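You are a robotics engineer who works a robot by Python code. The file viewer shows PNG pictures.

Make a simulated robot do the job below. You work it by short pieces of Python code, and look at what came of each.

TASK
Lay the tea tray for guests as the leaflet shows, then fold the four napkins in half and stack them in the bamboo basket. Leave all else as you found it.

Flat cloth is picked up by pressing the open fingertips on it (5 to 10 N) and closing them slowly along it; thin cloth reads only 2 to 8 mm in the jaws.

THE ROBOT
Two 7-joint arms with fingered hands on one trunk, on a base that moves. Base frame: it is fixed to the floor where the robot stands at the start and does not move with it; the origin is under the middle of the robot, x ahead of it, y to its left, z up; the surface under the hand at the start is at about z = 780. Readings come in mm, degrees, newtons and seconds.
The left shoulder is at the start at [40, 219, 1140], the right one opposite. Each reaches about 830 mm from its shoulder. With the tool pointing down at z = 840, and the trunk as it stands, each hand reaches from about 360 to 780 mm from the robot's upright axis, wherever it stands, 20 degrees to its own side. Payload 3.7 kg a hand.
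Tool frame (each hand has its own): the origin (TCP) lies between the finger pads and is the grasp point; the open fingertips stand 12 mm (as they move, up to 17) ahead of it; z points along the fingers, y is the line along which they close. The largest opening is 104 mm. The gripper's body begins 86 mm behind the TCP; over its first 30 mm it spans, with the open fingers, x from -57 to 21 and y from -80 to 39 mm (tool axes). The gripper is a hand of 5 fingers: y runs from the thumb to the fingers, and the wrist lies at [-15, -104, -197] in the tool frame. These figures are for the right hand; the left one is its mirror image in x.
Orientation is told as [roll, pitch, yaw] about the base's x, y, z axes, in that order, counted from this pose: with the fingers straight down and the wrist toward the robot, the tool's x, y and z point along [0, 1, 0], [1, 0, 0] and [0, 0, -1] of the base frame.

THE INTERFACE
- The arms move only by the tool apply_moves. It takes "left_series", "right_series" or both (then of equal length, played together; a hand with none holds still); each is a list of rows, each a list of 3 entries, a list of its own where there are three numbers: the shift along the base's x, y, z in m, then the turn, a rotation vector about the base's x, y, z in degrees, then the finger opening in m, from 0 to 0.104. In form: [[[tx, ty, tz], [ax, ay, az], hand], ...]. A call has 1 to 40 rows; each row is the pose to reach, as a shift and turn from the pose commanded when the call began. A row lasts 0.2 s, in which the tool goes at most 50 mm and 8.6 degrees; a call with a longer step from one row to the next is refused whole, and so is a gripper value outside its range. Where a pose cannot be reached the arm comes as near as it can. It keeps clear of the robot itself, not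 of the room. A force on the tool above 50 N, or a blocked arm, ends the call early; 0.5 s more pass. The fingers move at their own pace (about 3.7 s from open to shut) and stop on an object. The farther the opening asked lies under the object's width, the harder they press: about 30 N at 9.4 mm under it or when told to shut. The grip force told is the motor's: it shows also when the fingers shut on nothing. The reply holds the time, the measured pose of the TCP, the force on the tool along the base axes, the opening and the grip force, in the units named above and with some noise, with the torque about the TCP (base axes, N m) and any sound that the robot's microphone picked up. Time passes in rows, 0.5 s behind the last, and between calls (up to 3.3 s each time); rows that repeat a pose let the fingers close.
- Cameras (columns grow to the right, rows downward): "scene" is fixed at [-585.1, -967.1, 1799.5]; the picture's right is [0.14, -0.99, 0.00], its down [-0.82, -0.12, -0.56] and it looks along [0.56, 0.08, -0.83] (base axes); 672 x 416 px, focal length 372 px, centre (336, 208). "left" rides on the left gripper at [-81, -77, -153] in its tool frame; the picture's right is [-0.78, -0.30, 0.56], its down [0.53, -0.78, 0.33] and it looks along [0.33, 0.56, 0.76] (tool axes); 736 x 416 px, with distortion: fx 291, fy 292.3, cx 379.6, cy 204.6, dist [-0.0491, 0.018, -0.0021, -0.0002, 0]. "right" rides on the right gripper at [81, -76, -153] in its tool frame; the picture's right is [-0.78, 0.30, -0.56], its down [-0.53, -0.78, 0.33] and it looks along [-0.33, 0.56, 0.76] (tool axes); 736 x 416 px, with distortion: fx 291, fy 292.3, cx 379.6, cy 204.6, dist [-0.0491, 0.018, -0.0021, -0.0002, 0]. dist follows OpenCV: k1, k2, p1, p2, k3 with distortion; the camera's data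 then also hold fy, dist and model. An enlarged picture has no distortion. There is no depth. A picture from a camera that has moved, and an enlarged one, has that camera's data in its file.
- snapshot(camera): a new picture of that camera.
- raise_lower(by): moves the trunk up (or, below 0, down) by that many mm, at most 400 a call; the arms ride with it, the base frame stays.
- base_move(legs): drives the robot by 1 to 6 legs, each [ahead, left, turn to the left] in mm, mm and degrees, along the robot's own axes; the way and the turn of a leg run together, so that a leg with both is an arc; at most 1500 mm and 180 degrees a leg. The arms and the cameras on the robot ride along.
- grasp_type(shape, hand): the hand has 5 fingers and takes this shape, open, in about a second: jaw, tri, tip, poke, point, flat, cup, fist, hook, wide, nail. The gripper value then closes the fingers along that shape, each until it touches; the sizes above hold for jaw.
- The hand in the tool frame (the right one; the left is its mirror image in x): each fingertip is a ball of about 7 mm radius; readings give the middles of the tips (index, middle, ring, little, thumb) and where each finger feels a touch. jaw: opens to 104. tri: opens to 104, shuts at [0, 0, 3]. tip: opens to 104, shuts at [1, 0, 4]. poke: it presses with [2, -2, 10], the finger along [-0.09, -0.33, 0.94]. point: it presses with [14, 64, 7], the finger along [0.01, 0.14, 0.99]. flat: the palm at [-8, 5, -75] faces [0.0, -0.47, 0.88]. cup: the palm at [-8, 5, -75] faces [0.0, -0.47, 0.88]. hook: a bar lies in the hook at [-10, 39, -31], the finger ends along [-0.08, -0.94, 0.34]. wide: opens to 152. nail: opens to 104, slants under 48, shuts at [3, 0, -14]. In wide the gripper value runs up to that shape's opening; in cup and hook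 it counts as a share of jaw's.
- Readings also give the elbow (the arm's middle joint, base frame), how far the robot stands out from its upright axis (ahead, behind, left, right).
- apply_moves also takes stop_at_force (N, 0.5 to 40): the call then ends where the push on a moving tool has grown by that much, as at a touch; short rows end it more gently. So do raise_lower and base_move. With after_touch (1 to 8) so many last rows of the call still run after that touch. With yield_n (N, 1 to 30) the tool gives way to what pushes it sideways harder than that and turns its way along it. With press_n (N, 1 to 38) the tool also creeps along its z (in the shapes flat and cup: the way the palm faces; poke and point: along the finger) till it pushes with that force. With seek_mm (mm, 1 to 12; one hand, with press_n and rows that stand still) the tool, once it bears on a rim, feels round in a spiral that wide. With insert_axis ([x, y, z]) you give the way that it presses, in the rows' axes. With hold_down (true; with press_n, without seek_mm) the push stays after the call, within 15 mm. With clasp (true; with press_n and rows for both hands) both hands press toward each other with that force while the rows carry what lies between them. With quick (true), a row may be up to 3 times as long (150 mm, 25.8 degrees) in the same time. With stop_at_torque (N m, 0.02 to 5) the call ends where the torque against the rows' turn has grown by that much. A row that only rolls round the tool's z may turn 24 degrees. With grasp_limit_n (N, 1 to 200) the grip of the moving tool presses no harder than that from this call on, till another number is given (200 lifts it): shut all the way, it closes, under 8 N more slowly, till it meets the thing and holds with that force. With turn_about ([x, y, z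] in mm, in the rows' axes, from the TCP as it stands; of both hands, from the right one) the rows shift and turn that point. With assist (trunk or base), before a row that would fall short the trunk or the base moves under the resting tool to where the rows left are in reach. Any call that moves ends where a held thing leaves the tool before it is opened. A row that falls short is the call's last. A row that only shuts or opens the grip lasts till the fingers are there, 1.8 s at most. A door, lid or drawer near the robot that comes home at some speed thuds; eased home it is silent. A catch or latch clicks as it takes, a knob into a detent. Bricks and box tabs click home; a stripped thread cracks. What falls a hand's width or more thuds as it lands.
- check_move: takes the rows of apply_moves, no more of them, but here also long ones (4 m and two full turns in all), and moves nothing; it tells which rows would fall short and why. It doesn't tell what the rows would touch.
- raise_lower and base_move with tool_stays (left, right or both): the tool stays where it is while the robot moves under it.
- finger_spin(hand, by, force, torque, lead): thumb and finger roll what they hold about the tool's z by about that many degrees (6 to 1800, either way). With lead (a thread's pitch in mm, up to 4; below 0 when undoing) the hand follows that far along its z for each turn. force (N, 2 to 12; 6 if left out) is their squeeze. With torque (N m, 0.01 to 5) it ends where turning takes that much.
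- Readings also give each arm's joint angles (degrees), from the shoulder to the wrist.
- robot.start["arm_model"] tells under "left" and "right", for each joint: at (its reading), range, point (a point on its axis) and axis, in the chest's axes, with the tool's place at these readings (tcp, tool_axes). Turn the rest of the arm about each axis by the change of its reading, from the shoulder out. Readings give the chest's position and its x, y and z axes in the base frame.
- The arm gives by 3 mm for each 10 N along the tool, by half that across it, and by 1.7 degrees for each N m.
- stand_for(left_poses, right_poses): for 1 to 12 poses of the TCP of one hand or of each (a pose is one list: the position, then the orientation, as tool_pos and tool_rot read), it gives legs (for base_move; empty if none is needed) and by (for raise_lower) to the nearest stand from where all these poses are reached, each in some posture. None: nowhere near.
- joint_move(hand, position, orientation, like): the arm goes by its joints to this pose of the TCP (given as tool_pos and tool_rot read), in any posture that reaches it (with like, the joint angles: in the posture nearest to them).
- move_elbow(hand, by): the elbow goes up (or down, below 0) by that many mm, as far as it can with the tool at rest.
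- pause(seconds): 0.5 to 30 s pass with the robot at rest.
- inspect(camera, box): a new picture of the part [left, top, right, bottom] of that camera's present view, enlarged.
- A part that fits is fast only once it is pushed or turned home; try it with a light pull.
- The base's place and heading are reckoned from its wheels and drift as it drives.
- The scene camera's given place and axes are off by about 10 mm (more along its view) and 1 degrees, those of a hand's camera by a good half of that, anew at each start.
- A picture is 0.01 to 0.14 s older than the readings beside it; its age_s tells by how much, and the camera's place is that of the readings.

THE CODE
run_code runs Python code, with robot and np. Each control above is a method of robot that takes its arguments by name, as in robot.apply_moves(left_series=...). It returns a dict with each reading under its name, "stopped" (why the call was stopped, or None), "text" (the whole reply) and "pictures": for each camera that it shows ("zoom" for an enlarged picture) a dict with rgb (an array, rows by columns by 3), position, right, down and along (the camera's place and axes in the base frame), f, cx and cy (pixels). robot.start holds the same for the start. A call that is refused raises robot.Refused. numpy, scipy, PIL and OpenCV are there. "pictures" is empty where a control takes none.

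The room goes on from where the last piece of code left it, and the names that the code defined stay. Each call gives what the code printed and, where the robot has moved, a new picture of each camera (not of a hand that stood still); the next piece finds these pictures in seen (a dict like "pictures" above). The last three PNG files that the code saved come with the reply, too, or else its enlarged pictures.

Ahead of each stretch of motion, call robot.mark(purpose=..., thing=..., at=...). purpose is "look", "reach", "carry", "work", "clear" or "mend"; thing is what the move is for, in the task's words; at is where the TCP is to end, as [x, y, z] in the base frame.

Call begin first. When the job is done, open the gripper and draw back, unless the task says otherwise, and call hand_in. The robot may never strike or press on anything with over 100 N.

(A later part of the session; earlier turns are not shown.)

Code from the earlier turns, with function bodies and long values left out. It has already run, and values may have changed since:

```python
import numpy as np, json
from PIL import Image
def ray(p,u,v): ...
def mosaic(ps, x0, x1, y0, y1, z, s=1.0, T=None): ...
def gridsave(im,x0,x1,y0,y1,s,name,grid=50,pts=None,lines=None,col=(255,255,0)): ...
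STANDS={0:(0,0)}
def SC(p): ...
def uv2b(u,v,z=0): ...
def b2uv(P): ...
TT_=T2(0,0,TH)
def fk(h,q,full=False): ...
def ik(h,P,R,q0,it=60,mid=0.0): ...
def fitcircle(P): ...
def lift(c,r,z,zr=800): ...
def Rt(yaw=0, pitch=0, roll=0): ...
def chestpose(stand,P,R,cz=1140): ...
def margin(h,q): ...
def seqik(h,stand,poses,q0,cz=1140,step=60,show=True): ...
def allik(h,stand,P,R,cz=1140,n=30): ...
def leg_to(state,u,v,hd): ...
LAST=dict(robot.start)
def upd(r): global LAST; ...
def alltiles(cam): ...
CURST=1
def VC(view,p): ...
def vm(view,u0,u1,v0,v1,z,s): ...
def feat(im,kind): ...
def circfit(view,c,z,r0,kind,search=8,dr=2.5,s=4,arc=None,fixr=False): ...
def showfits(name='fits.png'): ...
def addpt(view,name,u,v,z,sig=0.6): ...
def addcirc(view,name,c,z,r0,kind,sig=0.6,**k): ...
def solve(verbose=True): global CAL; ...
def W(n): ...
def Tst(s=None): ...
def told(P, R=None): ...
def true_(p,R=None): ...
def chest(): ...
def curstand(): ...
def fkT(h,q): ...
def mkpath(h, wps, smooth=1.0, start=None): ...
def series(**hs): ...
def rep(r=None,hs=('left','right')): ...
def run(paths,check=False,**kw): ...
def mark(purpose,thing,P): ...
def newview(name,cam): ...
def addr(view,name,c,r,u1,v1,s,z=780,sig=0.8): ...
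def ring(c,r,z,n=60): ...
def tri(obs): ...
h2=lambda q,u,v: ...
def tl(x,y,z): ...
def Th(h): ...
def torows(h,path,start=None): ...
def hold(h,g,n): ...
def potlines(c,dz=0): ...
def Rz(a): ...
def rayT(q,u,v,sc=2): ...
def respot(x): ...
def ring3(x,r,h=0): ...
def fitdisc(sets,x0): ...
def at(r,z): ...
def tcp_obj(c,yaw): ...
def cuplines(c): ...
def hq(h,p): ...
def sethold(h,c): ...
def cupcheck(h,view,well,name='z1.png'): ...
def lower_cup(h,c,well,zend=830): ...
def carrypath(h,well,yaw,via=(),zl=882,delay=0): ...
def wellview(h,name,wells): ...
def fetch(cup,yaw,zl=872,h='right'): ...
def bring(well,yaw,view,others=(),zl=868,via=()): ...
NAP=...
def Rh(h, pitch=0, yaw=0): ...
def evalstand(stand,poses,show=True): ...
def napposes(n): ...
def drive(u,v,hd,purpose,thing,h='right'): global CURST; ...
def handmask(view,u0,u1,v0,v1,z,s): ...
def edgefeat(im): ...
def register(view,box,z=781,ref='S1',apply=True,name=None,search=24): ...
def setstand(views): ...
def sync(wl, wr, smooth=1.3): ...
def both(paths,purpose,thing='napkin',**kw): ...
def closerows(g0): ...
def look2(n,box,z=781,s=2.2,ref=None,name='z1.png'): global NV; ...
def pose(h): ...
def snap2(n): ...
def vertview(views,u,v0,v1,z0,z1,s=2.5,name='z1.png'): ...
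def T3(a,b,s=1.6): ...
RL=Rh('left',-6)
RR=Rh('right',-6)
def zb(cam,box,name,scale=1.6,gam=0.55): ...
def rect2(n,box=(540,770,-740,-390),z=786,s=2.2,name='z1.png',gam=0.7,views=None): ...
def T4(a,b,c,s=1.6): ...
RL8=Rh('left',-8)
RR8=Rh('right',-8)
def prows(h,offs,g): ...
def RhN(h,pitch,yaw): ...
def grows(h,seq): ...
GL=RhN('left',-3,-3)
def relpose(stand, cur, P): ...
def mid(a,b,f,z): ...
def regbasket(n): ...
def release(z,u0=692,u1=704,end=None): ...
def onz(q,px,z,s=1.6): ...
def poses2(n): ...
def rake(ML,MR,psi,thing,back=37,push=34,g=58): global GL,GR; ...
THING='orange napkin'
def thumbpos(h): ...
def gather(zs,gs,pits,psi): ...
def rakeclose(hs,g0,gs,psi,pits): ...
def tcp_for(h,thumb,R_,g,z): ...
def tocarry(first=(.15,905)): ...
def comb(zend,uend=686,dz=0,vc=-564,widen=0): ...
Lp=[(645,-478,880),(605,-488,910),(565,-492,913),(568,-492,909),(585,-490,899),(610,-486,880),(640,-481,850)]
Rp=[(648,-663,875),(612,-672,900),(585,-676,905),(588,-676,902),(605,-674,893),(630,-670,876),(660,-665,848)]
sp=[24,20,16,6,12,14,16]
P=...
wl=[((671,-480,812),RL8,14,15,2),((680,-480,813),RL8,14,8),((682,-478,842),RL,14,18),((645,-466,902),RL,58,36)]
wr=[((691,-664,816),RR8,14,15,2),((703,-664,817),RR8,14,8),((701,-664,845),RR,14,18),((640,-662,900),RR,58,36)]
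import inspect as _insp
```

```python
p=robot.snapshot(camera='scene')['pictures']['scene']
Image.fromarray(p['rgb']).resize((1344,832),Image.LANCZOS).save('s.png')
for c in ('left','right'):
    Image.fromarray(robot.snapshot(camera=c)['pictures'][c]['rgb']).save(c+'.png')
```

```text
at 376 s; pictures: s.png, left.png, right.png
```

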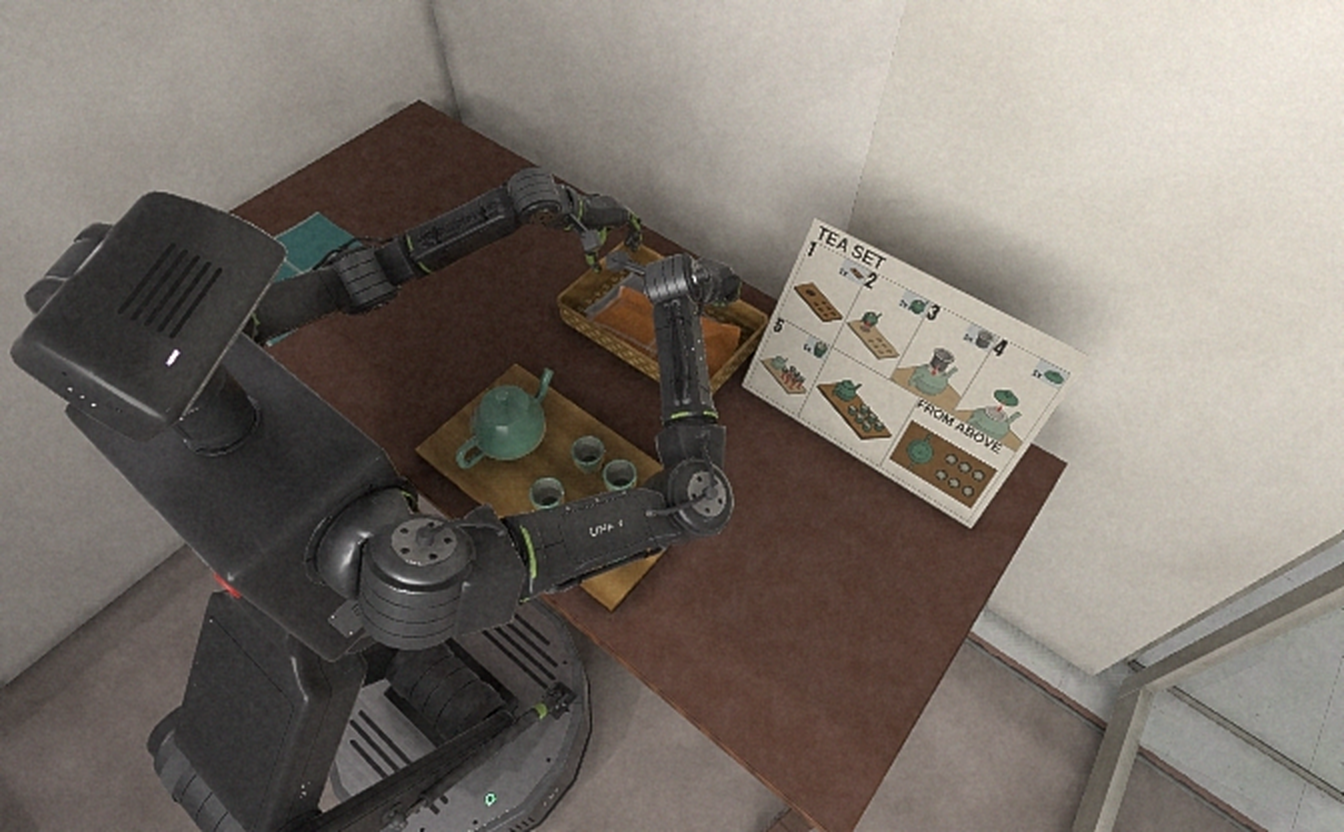

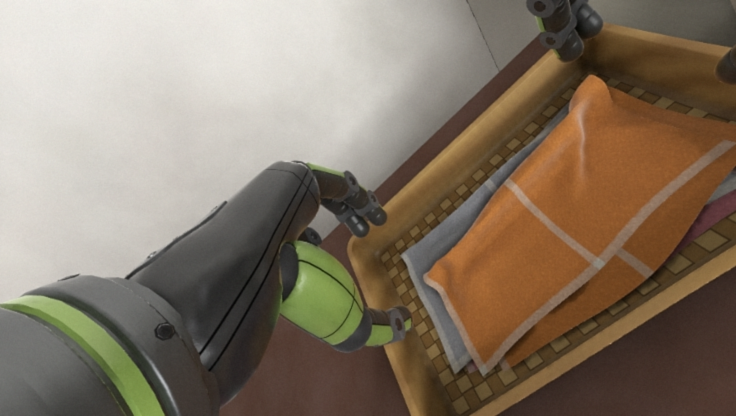

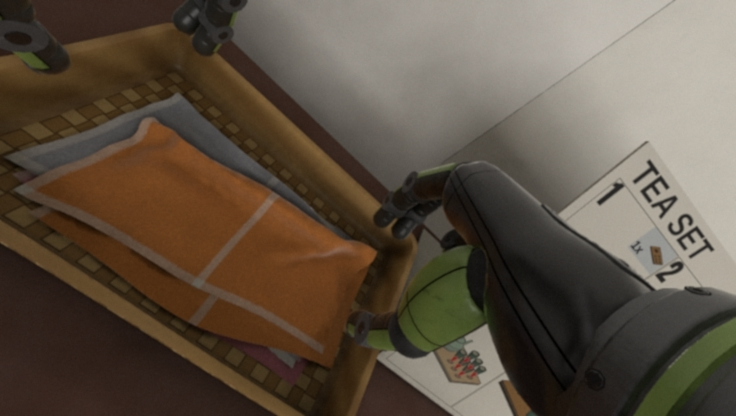

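```python
print([k for k in LAST.keys()])
print(LAST.get('stands out'), [ (k,LAST[k]) for k in LAST if 'stand' in k or 'trunk' in k])
def evalst2(stand,psi=-5):
    for h,k in (('left',0),('right',1)):
        q=np.array([55,40,-60,105,40,-75,45.]); o=[]
        M=np.array(NAP['teal'][k],float)+(np.array([-1,-2]) if k==0 else np.array([1,0]))
        for du,z,pit in ((-21,830,-6),(-21,797,-6),(14,797,-6),(10,794,-2),(10,905,-2)):
            P=(M[0]+du,M[1],z)
            Pc,Rc=chestpose(stand,P,RhN(h,pit,psi)); q,e,a=ik(h,Pc,Rc,q,it=80,mid=.1)
            el=fk(h,q,True)[2][3]; ev=stand[1]+(Rz(stand[2])@el)[1]
            o.append('e%.0f m%.0f j6 %.0f elv %.0f'%(e+a,margin(h,q),q[5],ev))
        print(stand,h,' | '.join(o))
for st in [(-125,-210,21),(-150,-210,21),(-170,-190,18),(-190,-170,15),(-220,-150,12),(-250,-130,10),(-200,-220,20)]:
    evalst2(st)
```

```text
['stopped', 'text', 'time_s', 'left_tool_pos', 'left_tool_rot', 'left_force', 'left_torque', 'left_grip_width', 'left_grip_force', 'left_shape', 'left_fingertips', 'left_joint angles', 'left_elbow', 'right_tool_pos', 'right_tool_rot', 'right_force', 'right_torque', 'right_grip_width', 'right_grip_force', 'right_shape', 'right_fingertips', 'right_joint angles', 'right_elbow', 'trunk travel left (down, up)', 'robot x, y, heading', 'stands out', 'chest position', 'chest axes', 'pictures', 'arm_model', "left joints allow a turn about the tool's z of", "right joints allow a turn about the tool's z of", 'left_mean force', 'right_mean force', 'right_touch', 'stopped in row 11 (right hand)', 'stopped in row 9 (right hand)', 'left_touch', 'stopped in row 10 (left hand)', 'stopped in row 10 (right hand)', 'stopped in row 2 (left hand)', 'stopped in row 3 (left hand)', 'stopped in row 1 (left hand)']
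[720.0, 360.0, 370.0, 400.0] [('trunk travel left (down, up)', [-378.0, 94.0]), ('stands out', [720.0, 360.0, 370.0, 400.0])]
(-125, -210, 21) left e0 m44 j6 -50 elv 292 | e0 m47 j6 -46 elv 287 | e0 m55 j6 -46 elv 274 | e0 m56 j6 -50 elv 272 | e0 m50 j6 -63 elv 286
(-125, -210, 21) right e0 m5 j6 -110 elv -345 | e0 m9 j6 -106 elv -351 | e0 m14 j6 -101 elv -357 | e0 m15 j6 -100 elv -358 | e0 m6 j6 -109 elv -346
(-150, -210, 21) left e0 m49 j6 -50 elv 284 | e0 m52 j6 -46 elv 278 | e0 m61 j6 -46 elv 263 | e0 m61 j6 -50 elv 260 | e0 m52 j6 -63 elv 276
(-150, -210, 21) right e0 m8 j6 -107 elv -350 | e0 m13 j6 -102 elv -355 | e0 m18 j6 -97 elv -359 | e0 m18 j6 -97 elv -359 | e0 m5 j6 -110 elv -342
(-170, -190, 18) left e0 m49 j6 -51 elv 299 | e0 m52 j6 -47 elv 293 | e0 m61 j6 -46 elv 278 | e0 m61 j6 -50 elv 274 | e0 m52 j6 -63 elv 289
(-170, -190, 18) right e0 m12 j6 -103 elv -353 | e0 m17 j6 -98 elv -358 | e0 m22 j6 -93 elv -359 | e0 m22 j6 -93 elv -359 | e0 m9 j6 -106 elv -345
(-190, -170, 15) left e0 m49 j6 -51 elv 313 | e0 m52 j6 -47 elv 308 | e0 m61 j6 -47 elv 291 | e0 m61 j6 -51 elv 287 | e0 m51 j6 -64 elv 302
(-190, -170, 15) right e0 m16 j6 -99 elv -355 | e0 m21 j6 -94 elv -358 | e0 m26 j6 -89 elv -356 | e0 m26 j6 -89 elv -356 | e0 m13 j6 -102 elv -345
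(-220, -150, 12) left e0 m52 j6 -52 elv 321 | e0 m55 j6 -48 elv 315 | e0 m61 j6 -47 elv 296 | e0 m59 j6 -51 elv 292 | e0 m51 j6 -64 elv 307
(-220, -150, 12) right e0 m22 j6 -93 elv -353 | e0 m26 j6 -89 elv -355 | e0 m31 j6 -84 elv -349 | e0 m31 j6 -84 elv -348 | e0 m18 j6 -97 elv -342
(-250, -130, 10) left e0 m56 j6 -53 elv 324 | e0 m59 j6 -49 elv 318 | e0 m57 j6 -47 elv 297 | e0 m56 j6 -51 elv 292 | e0 m51 j6 -64 elv 307
(-250, -130, 10) right e0 m27 j6 -88 elv -347 | e0 m31 j6 -84 elv -347 | e0 m35 j6 -78 elv -338 | e0 m35 j6 -79 elv -336 | e0 m24 j6 -91 elv -334
(-200, -220, 20) left e0 m62 j6 -49 elv 257 | e0 m62 j6 -45 elv 251 | e0 m55 j6 -45 elv 230 | e0 m54 j6 -49 elv 226 | e0 m54 j6 -61 elv 244
(-200, -220, 20) right e0 m16 j6 -99 elv -356 | e0 m21 j6 -94 elv -359 | e0 m26 j6 -89 elv -358 | e0 m26 j6 -89 elv -357 | e0 m13 j6 -102 elv -348
at 376 s; pictures: none, as the robot has not moved
```

```python
Ti=np.linalg.inv(TT_)
for s,c in STANDS.items():
    print(s,(Ti@np.r_[c[0],c[1],0,1])[:2].round(0),np.round(CAL['st'].get(s,np.zeros(3)),1))
print(TT_.round(3))
a=vm('S1',-800,900,-1100,600,0,0.5); gridsave(a,-800,900,-1100,600,0.5,'z1.png')
```

```text
0 [0. 0.] [0. 0. 0.]
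1 [ -98. -689.] [5.7 9.8 0.9]
2 [-106. -334.] [0.7 6.6 0.7]
3 [ -13. -575.] [0.7 9.7 0.7]
4 [ -27. -325.] [-2.8  7.   0.3]
5 [ -11. -568.] [0.9 6.7 0.3]
6 [ -16. -116.] [-5.   0.4 -0.7]
7 [  -4. -562.] [-4.5  8.7 -0.7]
[[ 0.87  0.5   0.    0.  ]
 [-0.5   0.87 -0.    0.  ]
 [-0.    0.    1.    0.  ]
 [ 0.    0.    0.    1.  ]]
at 376 s; pictures: z1.png
```

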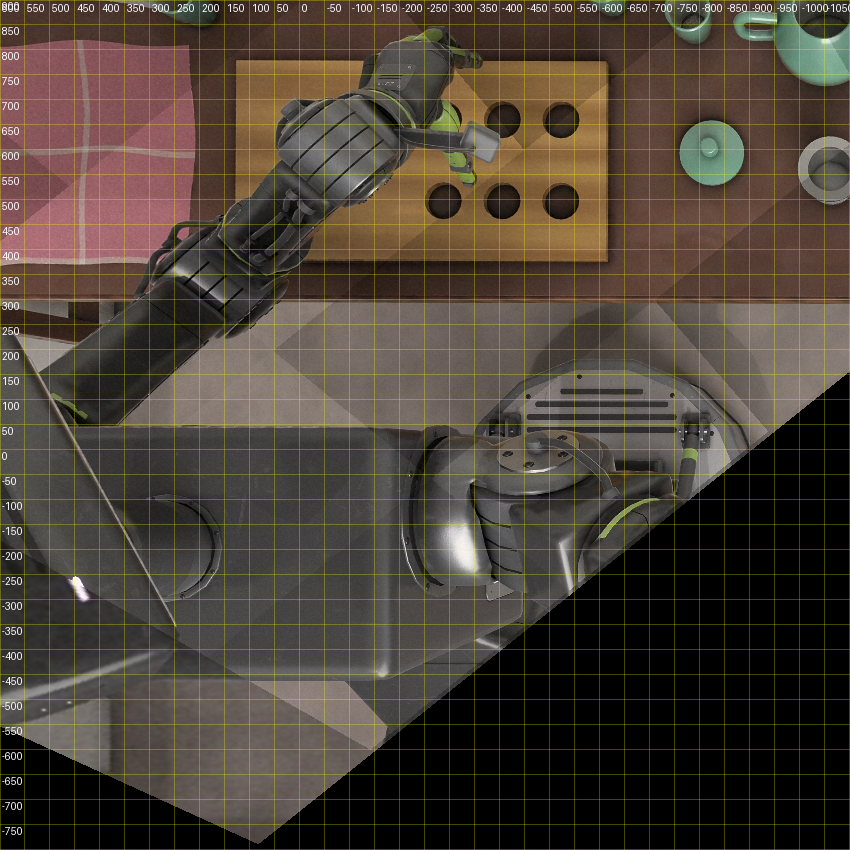

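```python
a=mosaic([SC(p)],-1000,400,-1000,600,0,0.55,TT_); gridsave(a,-1000,400,-1000,600,0.55,'z1.png')
```

```text
at 376 s; pictures: z1.png
```

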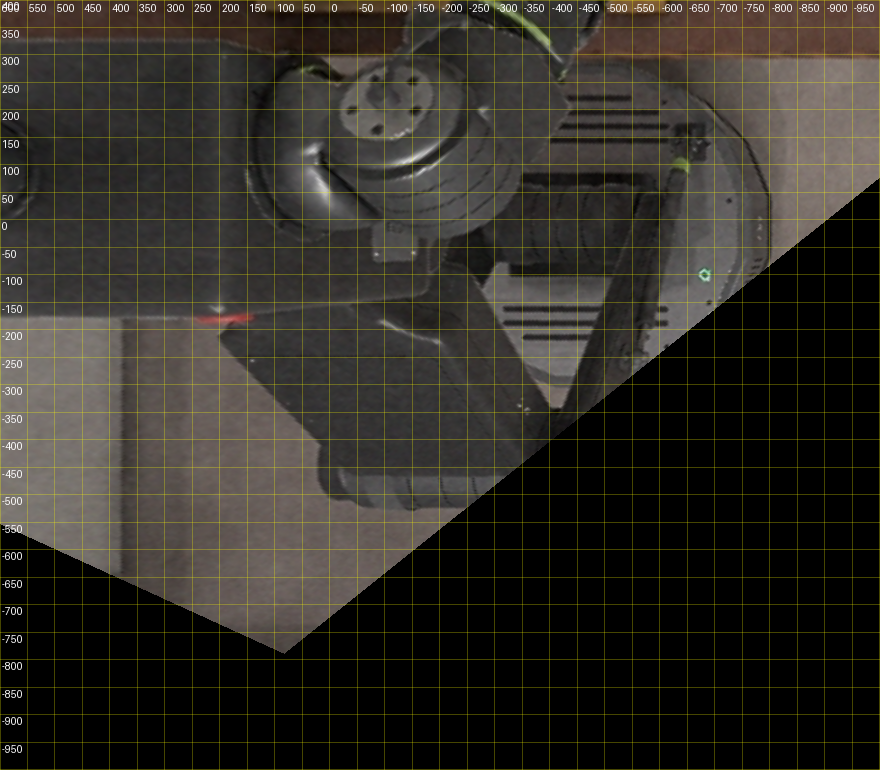

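```python
THING='teal napkin'
print(true_(LAST['left_elbow']).round(0),true_(LAST['right_elbow']).round(0))
evalst2((-185,-215,19))
r=drive(-185,-215,19,'reach',THING)
snap2('80')
for k in 'RL': register(k+'80',(150,480,-110,220))
rect2('80',box=(150,500,-120,230),z=781,s=1.4,views=['L80','R80','S1'])
```

```text
[ 303. -267.  992.] [ 302. -883. 1014.]
(-185, -215, 19) left e0 m56 j6 -49 elv 271 | e0 m59 j6 -45 elv 265 | e0 m60 j6 -45 elv 247 | e0 m58 j6 -49 elv 243 | e0 m53 j6 -62 elv 259
(-185, -215, 19) right e0 m15 j6 -100 elv -355 | e0 m19 j6 -96 elv -359 | e0 m24 j6 -91 elv -358 | e0 m24 j6 -91 elv -358 | e0 m11 j6 -104 elv -347
stand 8 [-180.2 -211.3   19.8] elbows [ 11. 167. 992.] [ 219. -413. 1014.]
left [400.1  96.7 901.6] [ 1.3 -5.9  9.6] F [ 0.6 -0.1 -0.9] T [0.02 0.   0.  ] w 56.9 gf 0.1 q [59, 16, -44, 78, 27, -76, 28]
right [461.7 -90.1 900. ] [-0.9 -5.9 30.1] F [-0.3 -0.2 -0.1] T [0.04 0.   0.  ] w 56.5 gf 0.1 q [63, 22, -55, 80, 35, -71, 35]
R80 shift [  5.67 -12.84  -0.77] score 0.61 n 6659 at [389.  72.]
L80 shift [  5.05 -14.4   -0.59] score 0.67 n 6801 at [375.  68.]
at 379 s; pictures: scene, right, left, z1.png
```

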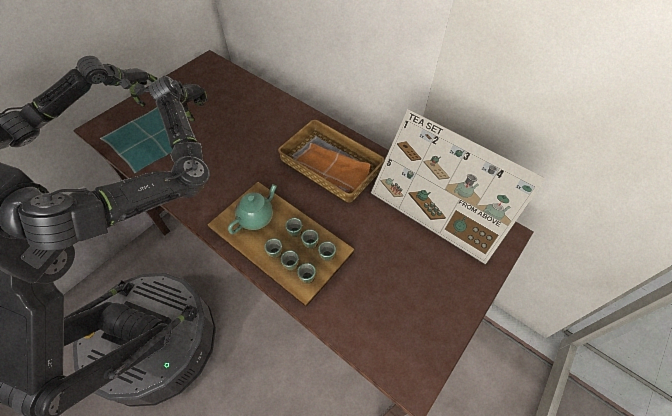

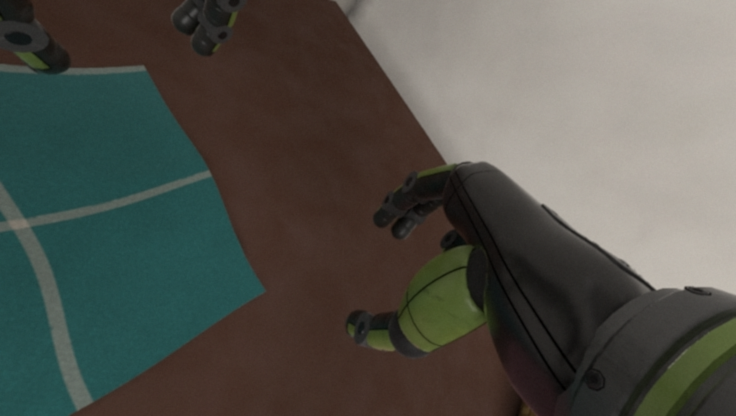

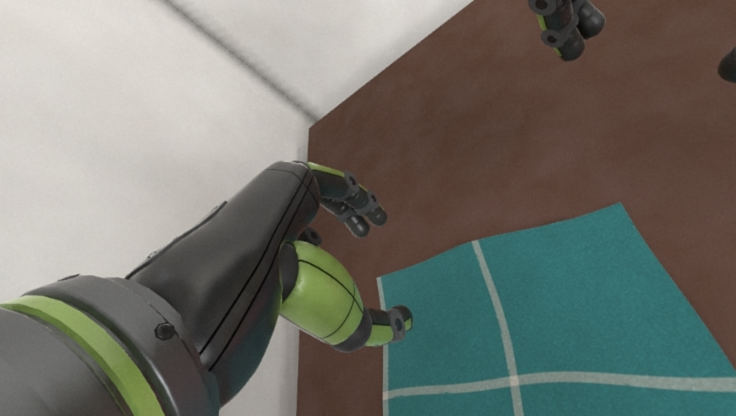

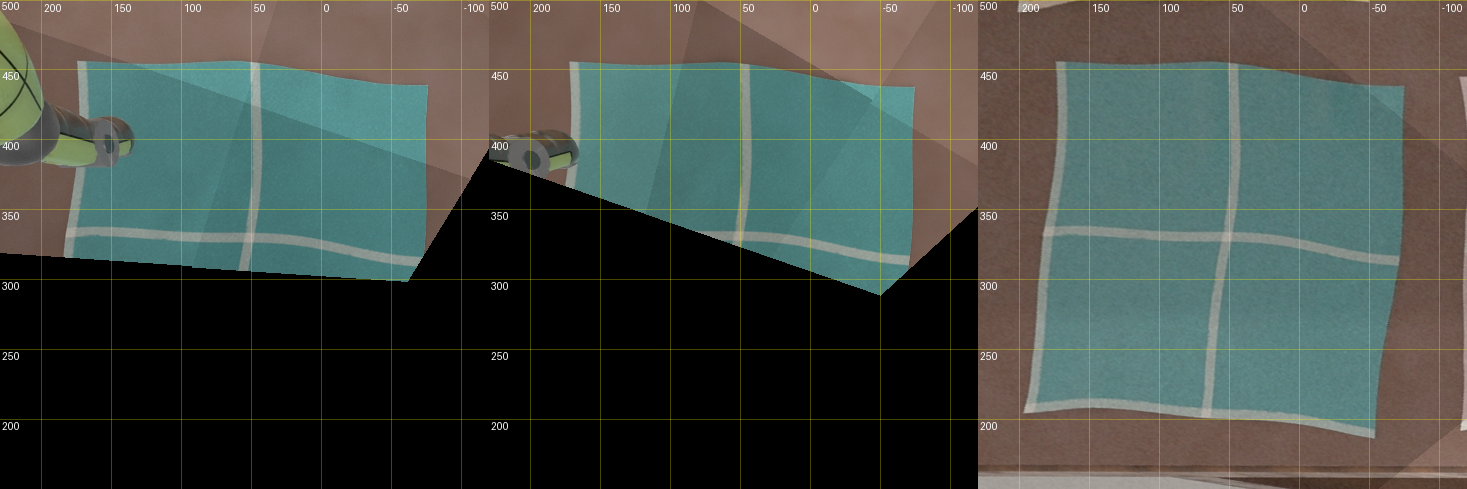

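```python
setstand(['L80','R80']); rep()
rake((331,155),(313,-42),-5,THING,back=55)
snap2('81')
rect2('81',box=(170,480,-110,220),z=781,s=2.0)
```

```text
stand [-1.39  1.46 -1.41] [-178.3 -218.2   19.1]
left [405.4  82.  901.6] [ 1.3 -5.9  9. ] F [ 0.6 -0.1 -0.9] T [0.02 0.   0.  ] w 56.9 gf 0.1 q [59, 16, -44, 78, 27, -76, 28]
right [ 465.2 -103.9  900. ] [-0.9 -5.9 29.3] F [-0.4 -0.2 -0.1] T [0.04 0.   0.  ] w 56.5 gf 0.1 q [63, 22, -55, 80, 35, -71, 35]
left [311.4 151.  798.5] [  1.   -6.1 -14.8] F [ 0.6 -0.  -0.9] T [-0.    0.01 -0.04] w 56.9 gf 0.1 q [41, 36, -39, 86, 54, -58, -6]
right [295.1 -33.7 796.2] [-1.2 -6.1  5. ] F [-0.2 -0.2  0.2] T [0.04 0.02 0.03] w 56.5 gf 0.0 q [47, 6, -68, 91, 3, -97, 77]
  | left joints allow a turn about the tool's z of: [80.0, -160.0]
  | right joints allow a turn about the tool's z of: [40.0, -170.0]
elbows [-96. 227. 951.] [ 157. -347.  931.]
left [345.2 147.4 796.7] [  1.   -6.  -14.8] F [-0.3 -0.3  0.7] T [0.05 0.06 0.  ] w 55.2 gf 0.0 q [46, 30, -41, 77, 54, -57, -10]
right [329.3 -36.6 794.1] [-1.1 -5.7  4.9] F [-1.6 -0.1  3.4] T [0.   0.16 0.  ] w 58.3 gf 0.2 q [49, 6, -66, 85, 5, -92, 74]
  | left joints allow a turn about the tool's z of: [60.0, -140.0]
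  | right joints allow a turn about the tool's z of: [60.0, -150.0]
{'left_fingertips': [[-9.0, 35.5, 3.7], [8.9, 36.6, 4.0], [25.4, -7.3, -54.3], [35.8, -7.9, -62.2], [-0.1, -32.9, 2.7]], 'right_fingertips': [[9.1, 36.2, 4.4], [-8.4, 36.4, 3.7], [-25.3, -6.8, -54.1], [-37.1, -8.8, -62.0], [0.1, -37.0, 2.6]]}
at 384 s; pictures: scene, right, left, z1.png
```

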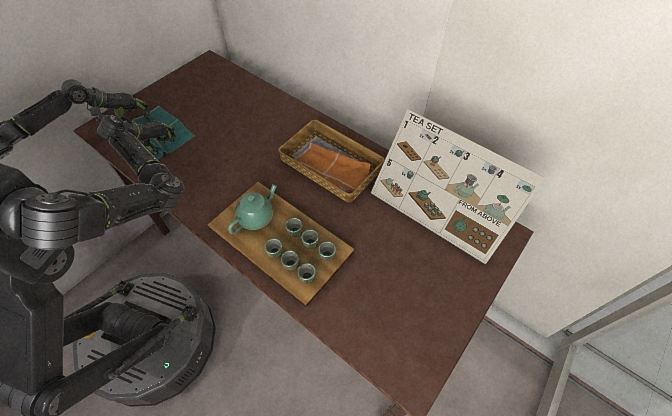

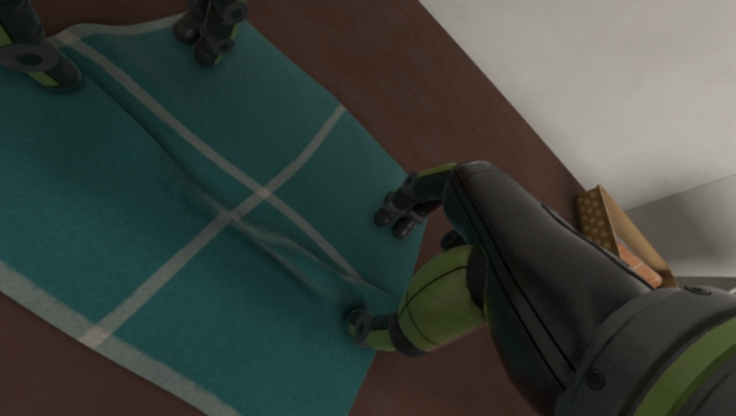

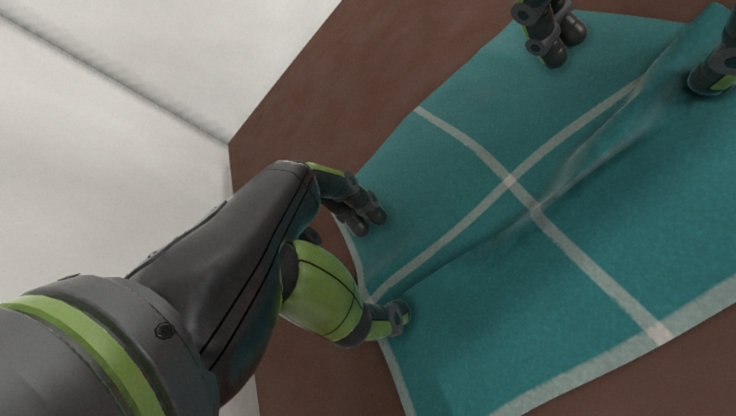

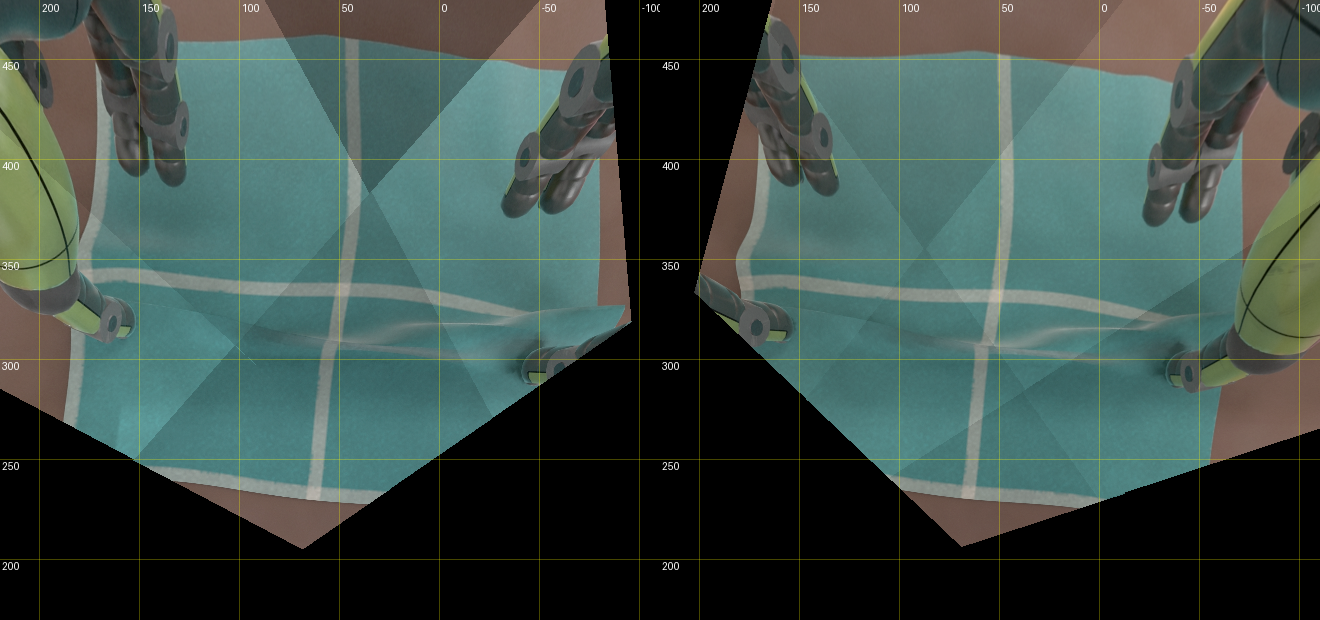

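```python
pr=zb('right',[0,0,260,147],'z1.png')
pl=zb('left',[300,170,500,380],'z2.png')
pl2=zb('left',[540,0,736,150],'z3.png')
```

```text
at 384 s; pictures: z1.png, z2.png, z3.png
```

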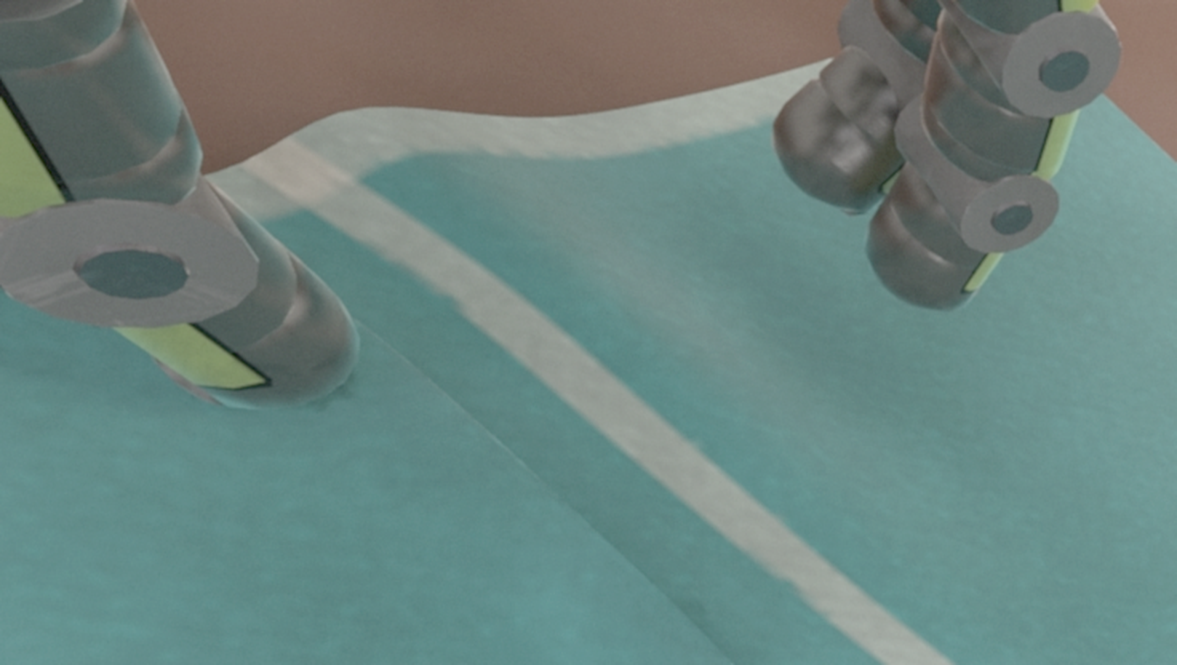

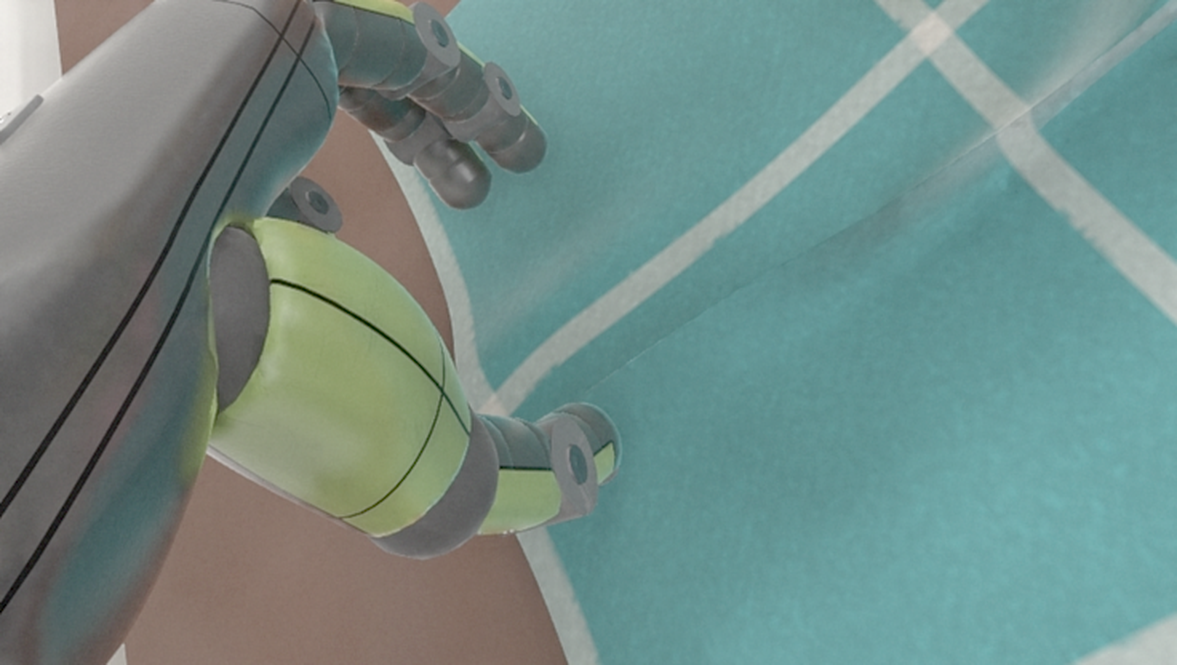

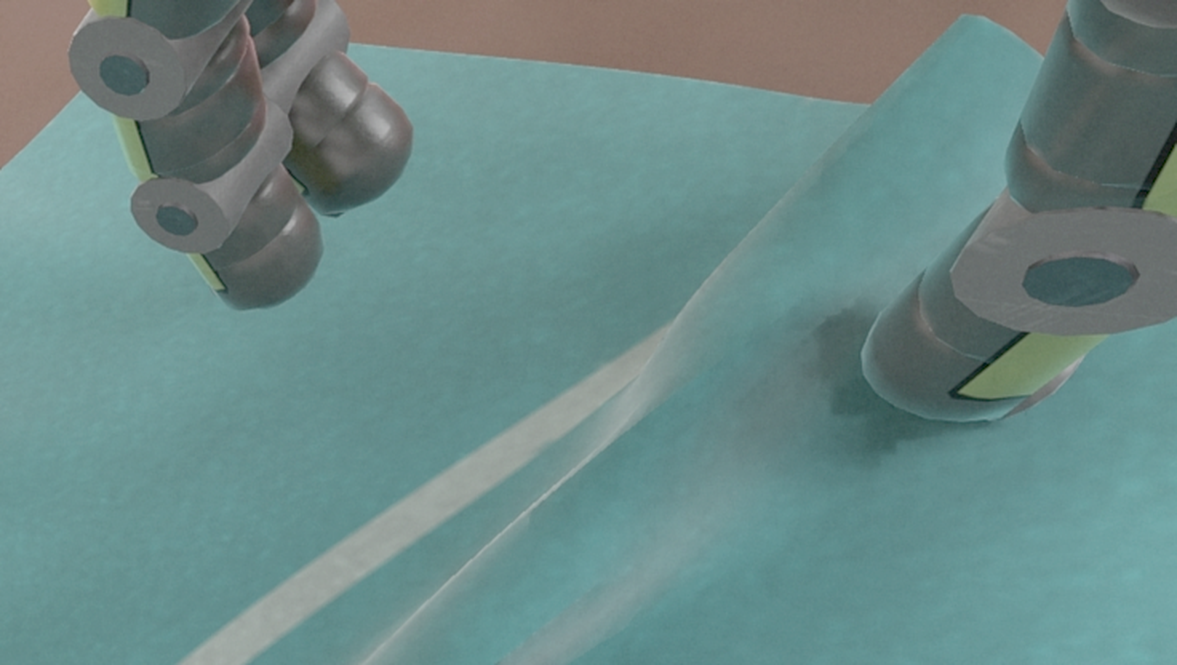

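```python
ps=zb('scene',[120,95,205,160],'z1.png')
pr2=zb('right',[300,200,470,380],'z2.png')
for k,q in (('L',VC('L81',pl)),('R',VC('R81',pr)),('S',SC(ps))):
    print(k,(np.linalg.inv(TT_)@np.r_[q['position'],1])[:3].round(0))
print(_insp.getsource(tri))
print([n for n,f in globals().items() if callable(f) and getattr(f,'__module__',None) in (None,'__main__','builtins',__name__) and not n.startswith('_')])
print(thumbpos('left'),thumbpos('right'))
```

```text
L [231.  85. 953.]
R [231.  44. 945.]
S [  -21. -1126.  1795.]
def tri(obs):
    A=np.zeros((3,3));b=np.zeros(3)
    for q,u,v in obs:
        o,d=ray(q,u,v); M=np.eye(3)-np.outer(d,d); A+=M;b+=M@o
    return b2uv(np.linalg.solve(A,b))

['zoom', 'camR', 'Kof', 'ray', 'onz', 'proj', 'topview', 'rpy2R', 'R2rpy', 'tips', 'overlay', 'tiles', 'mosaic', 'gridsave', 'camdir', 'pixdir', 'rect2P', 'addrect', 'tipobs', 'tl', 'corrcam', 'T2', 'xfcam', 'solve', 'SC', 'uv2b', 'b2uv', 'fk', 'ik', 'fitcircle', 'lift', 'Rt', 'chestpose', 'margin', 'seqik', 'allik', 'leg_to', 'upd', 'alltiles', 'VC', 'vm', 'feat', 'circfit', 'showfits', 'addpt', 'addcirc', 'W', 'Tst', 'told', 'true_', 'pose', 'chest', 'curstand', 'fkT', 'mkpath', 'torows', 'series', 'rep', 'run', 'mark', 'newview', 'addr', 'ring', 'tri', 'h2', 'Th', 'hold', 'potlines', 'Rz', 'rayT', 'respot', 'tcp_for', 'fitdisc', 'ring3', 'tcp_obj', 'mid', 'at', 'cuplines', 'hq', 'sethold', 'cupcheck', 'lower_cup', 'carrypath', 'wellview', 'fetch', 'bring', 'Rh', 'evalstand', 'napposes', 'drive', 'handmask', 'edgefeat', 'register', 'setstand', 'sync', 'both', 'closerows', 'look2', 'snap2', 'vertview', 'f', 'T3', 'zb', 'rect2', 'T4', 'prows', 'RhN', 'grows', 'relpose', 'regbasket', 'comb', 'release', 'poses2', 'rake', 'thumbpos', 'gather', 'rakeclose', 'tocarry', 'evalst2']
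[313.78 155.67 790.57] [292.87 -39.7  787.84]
at 384 s; pictures: z1.png, z2.png
```

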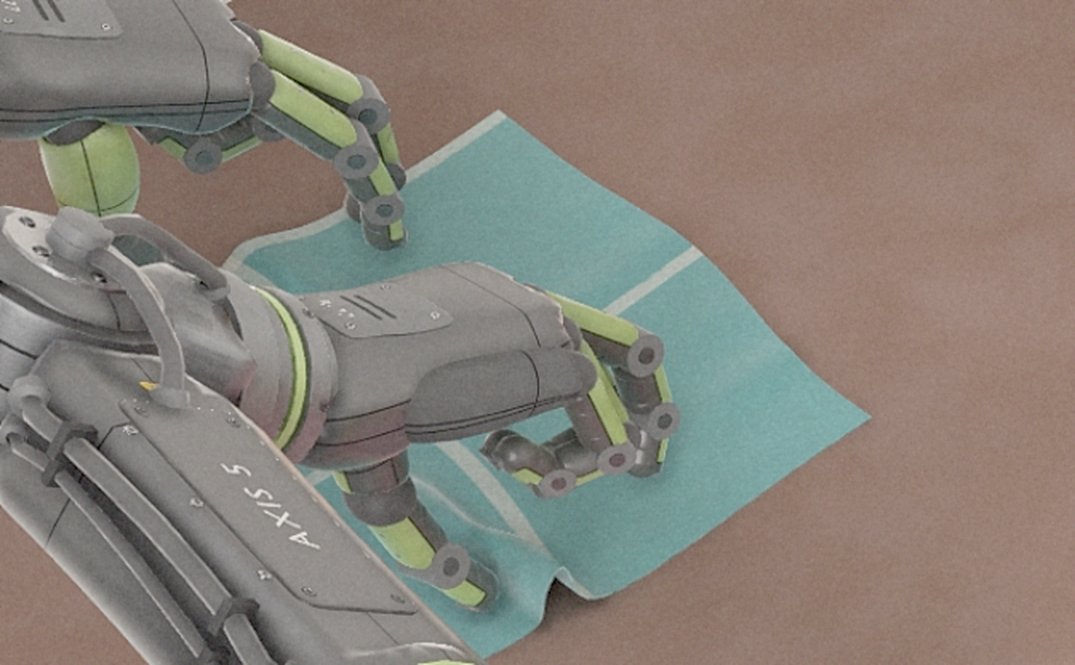

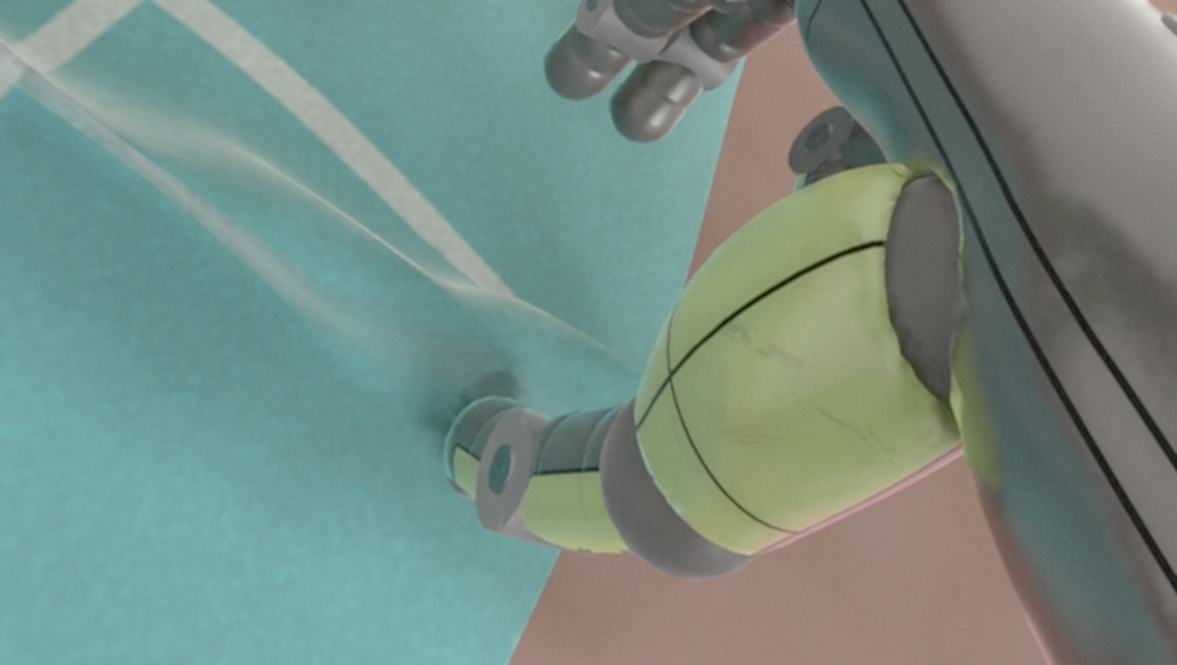

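```python
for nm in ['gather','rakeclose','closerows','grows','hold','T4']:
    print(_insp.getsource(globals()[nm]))
ql=VC('L81',pl); qr=VC('R81',pr); qs=SC(ps); ql2=VC('L81',pl2); qr2=VC('R81',pr2)
s=1.6
def t2(*o): return np.round(tri([(q,a[0]/s,a[1]/s) for q,a in o]),1)
def oz(q,a,z): return np.round(b2uv(onz(q,a[0]/s,a[1]/s,z)),1)
print('left line end',t2((ql,(487,400)),(qr,(270,155))))
print('left edge bulge S/R',t2((qs,(247,241)),(qr,(360,108))))
print('right crest end',t2((qs,(561,568)),(ql2,(968,16))))
print('right foot far',oz(qs,(597,600),781),'near',oz(qs,(542,622),781))
for z in (786,790,795,800): print(z,'left fold',oz(ql,(590,390),z),oz(qr,(360,325),z),oz(qr,(540,480),z),'right crest',oz(ql2,(670,325),z),oz(ql2,(770,215),z),oz(qr2,(515,297),z))
print('thumbs seen',t2((ql,(585,440)),(qr,(290,345))),t2((ql2,(935,355)),(qr2,(487,440))))
```

```text
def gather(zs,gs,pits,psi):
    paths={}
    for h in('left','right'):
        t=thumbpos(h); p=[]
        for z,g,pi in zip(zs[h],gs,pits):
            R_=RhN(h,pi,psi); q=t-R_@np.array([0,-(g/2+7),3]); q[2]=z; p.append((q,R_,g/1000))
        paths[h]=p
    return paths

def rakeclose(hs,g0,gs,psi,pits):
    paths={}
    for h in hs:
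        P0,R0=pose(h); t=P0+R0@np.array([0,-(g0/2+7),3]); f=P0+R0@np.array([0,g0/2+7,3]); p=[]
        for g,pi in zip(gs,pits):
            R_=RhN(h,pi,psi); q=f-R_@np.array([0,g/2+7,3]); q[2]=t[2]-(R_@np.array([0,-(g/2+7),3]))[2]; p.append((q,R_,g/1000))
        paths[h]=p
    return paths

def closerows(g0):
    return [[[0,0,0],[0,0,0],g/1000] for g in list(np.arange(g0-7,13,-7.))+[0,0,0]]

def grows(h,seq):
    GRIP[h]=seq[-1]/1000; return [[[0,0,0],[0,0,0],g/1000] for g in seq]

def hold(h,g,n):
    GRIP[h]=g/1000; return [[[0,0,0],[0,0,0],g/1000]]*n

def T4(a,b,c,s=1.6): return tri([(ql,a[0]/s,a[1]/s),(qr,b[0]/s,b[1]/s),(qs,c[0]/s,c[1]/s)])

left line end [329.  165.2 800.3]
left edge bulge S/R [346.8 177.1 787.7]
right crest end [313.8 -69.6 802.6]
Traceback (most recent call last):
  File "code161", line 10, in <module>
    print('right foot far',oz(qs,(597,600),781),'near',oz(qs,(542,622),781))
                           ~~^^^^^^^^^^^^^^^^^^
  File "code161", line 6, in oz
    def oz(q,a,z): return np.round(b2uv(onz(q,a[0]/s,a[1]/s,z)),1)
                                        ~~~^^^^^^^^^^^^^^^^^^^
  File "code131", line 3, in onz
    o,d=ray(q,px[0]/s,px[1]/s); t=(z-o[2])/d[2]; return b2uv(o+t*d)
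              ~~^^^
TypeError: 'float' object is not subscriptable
at 384 s; pictures: none, as the robot has not moved
```

```python
def oz(q,a,z):
    o,d=ray(q,a[0]/1.6,a[1]/1.6); return np.round(b2uv(o+(z-o[2])/d[2]*d),1)
print('right foot far',oz(qs,(597,600),781),'near',oz(qs,(542,622),781))
for z in (786,790,795,800): print(z,'left fold',oz(ql,(590,390),z),oz(qr,(360,325),z),oz(qr,(540,480),z),'right crest',oz(ql2,(670,325),z),oz(ql2,(770,215),z),oz(qr2,(515,297),z))
print('thumbs seen',t2((ql,(585,440)),(qr,(290,345))),t2((ql2,(935,355)),(qr2,(487,440))))
for z in (781,785,790): print(z,'line',oz(ql,(487,400),z),oz(qr,(270,155),z),oz(qs,(232,264),z),'| L pts',oz(ql,(580,325),z),oz(qr,(430,260),z))
rect2('81',box=(270,400,60,210),z=784,s=4.4,gam=0.6)
a=vm('L81',200,400,-110,210,784,3); 
```

```text
right foot far [318.6 -69.8 781. ] near [299.8 -63.2 781. ]
786 left fold [326.  150.8 786. ] [323.5 155.2 786. ] [320.4 132.6 786. ] right crest [321.  -40.6 786. ] [322.6 -57.4 786. ] [318.7 -32.8 786. ]
790 left fold [323.7 149.2 790. ] [321.2 152.4 790. ] [318.2 130.4 790. ] right crest [318.8 -37.6 790. ] [320.4 -54.  790. ] [316.5 -30.9 790. ]
795 left fold [320.9 147.2 795. ] [318.3 148.9 795. ] [315.4 127.6 795. ] right crest [316.1 -33.9 795. ] [317.7 -49.7 795. ] [313.7 -28.5 795. ]
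800 left fold [318.  145.3 800. ] [315.4 145.5 800. ] [312.6 124.9 800. ] right crest [313.4 -30.1 800. ] [315.  -45.5 800. ] [311.  -26.1 800. ]
thumbs seen [320.2 159.5 781. ] [286.2 -26.  809.1]
781 line [345.4 176.5 781. ] [337.9 179.5 781. ] [338.7 180.2 781. ] | L pts [342.6 146.7 781. ] [339.1 162.7 781. ]
785 line [342.8 174.4 785. ] [335.3 176.2 785. ] [337.3 175.  785. ] | L pts [340.  145.3 785. ] [336.5 159.8 785. ]
790 line [339.4 171.7 790. ] [332.1 172.1 790. ] [335.5 168.6 790. ] | L pts [336.8 143.5 790. ] [333.2 156.2 790. ]
at 384 s; pictures: z1.png
```

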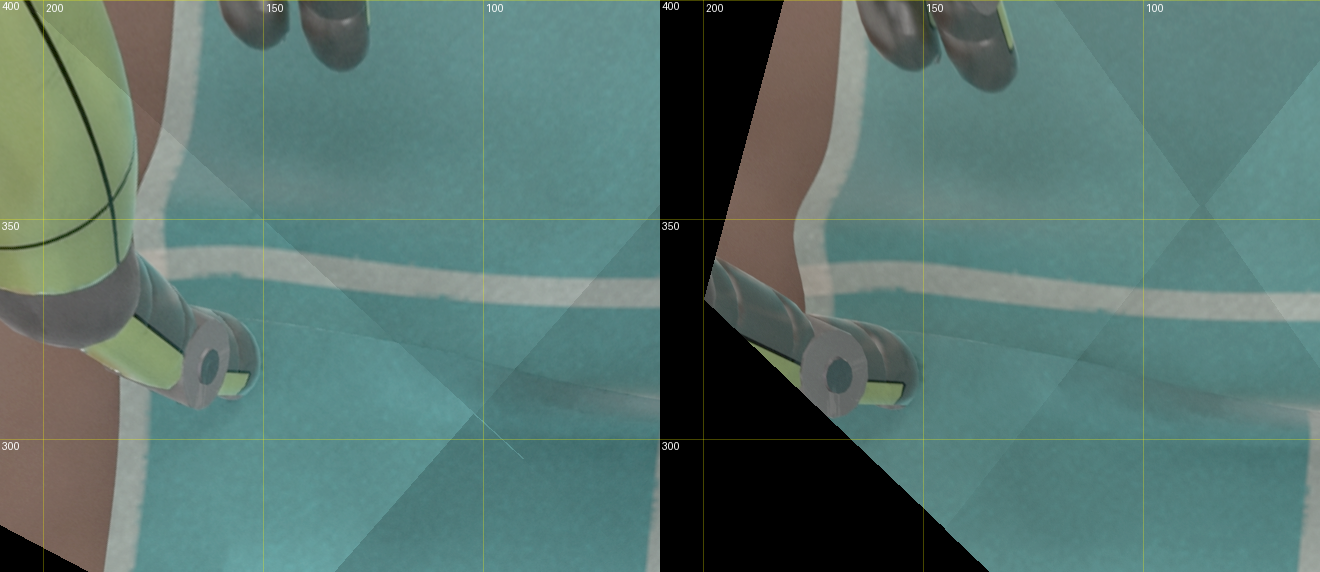

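```python
n=Rz(-5)@[1,0,0]
L0=pose('left')[0]; R0=pose('right')[0]
Lb=L0-21*n; Lb[2]=796.8
p=mkpath('left',[(L0-4*n+[0,0,9],GL,58,10),(Lb+[0,0,8]+2*n,GL,58,14),(Lb,GL,58,8)],smooth=0.6)
mark('mend',THING,Lb); r=run({'left':p})
fr=[0,0,.1,.3,.55,.78,.93,1]
mark('mend',THING,R0-34*n)
r=upd(robot.apply_moves(left_series=prows('left',[-35*f*n for f in fr],58),right_series=prows('right',[-34*f*n for f in fr],58),press_n=3.5)); rep(r)
snap2('82'); rect2('82',box=(170,480,-110,220),z=781,s=2.0)
ps=zb('scene',[110,95,205,175],'z2.png')
```

```text
left [324.7 149.9 796.4] [  1.3  -5.7 -15.4] F [0.5 0.2 1.1] T [ 0.    0.12 -0.04] w 58.2 gf 0.0 q [43, 33, -40, 82, 54, -58, -8]
  | left joints allow a turn about the tool's z of: [70.0, -150.0]
left [291.8 152.2 795.9] [  1.4  -5.8 -15.4] F [ 4.3 -0.8  5.6] T [ 0.08  0.16 -0.01] w 57.8 gf 0.1 q [38, 38, -38, 90, 54, -58, -6]
right [298.6 -35.1 793.6] [-1.  -6.   4.9] F [ 3.9 -0.4  5.9] T [-0.01  0.17  0.01] w 57.1 gf 0.1 q [47, 5, -67, 90, 2, -96, 76]
  | left_touch: [-, -, -, -, [-2.9, -39.1, 11.5]]
  | right_touch: [-, -, -, -, [4.0, -38.7, 12.7]]
  | left joints allow a turn about the tool's z of: [100.0, -180.0]
  | right joints allow a turn about the tool's z of: [40.0, -170.0]
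at 388 s; pictures: scene, right, left, z1.png, z2.png
```

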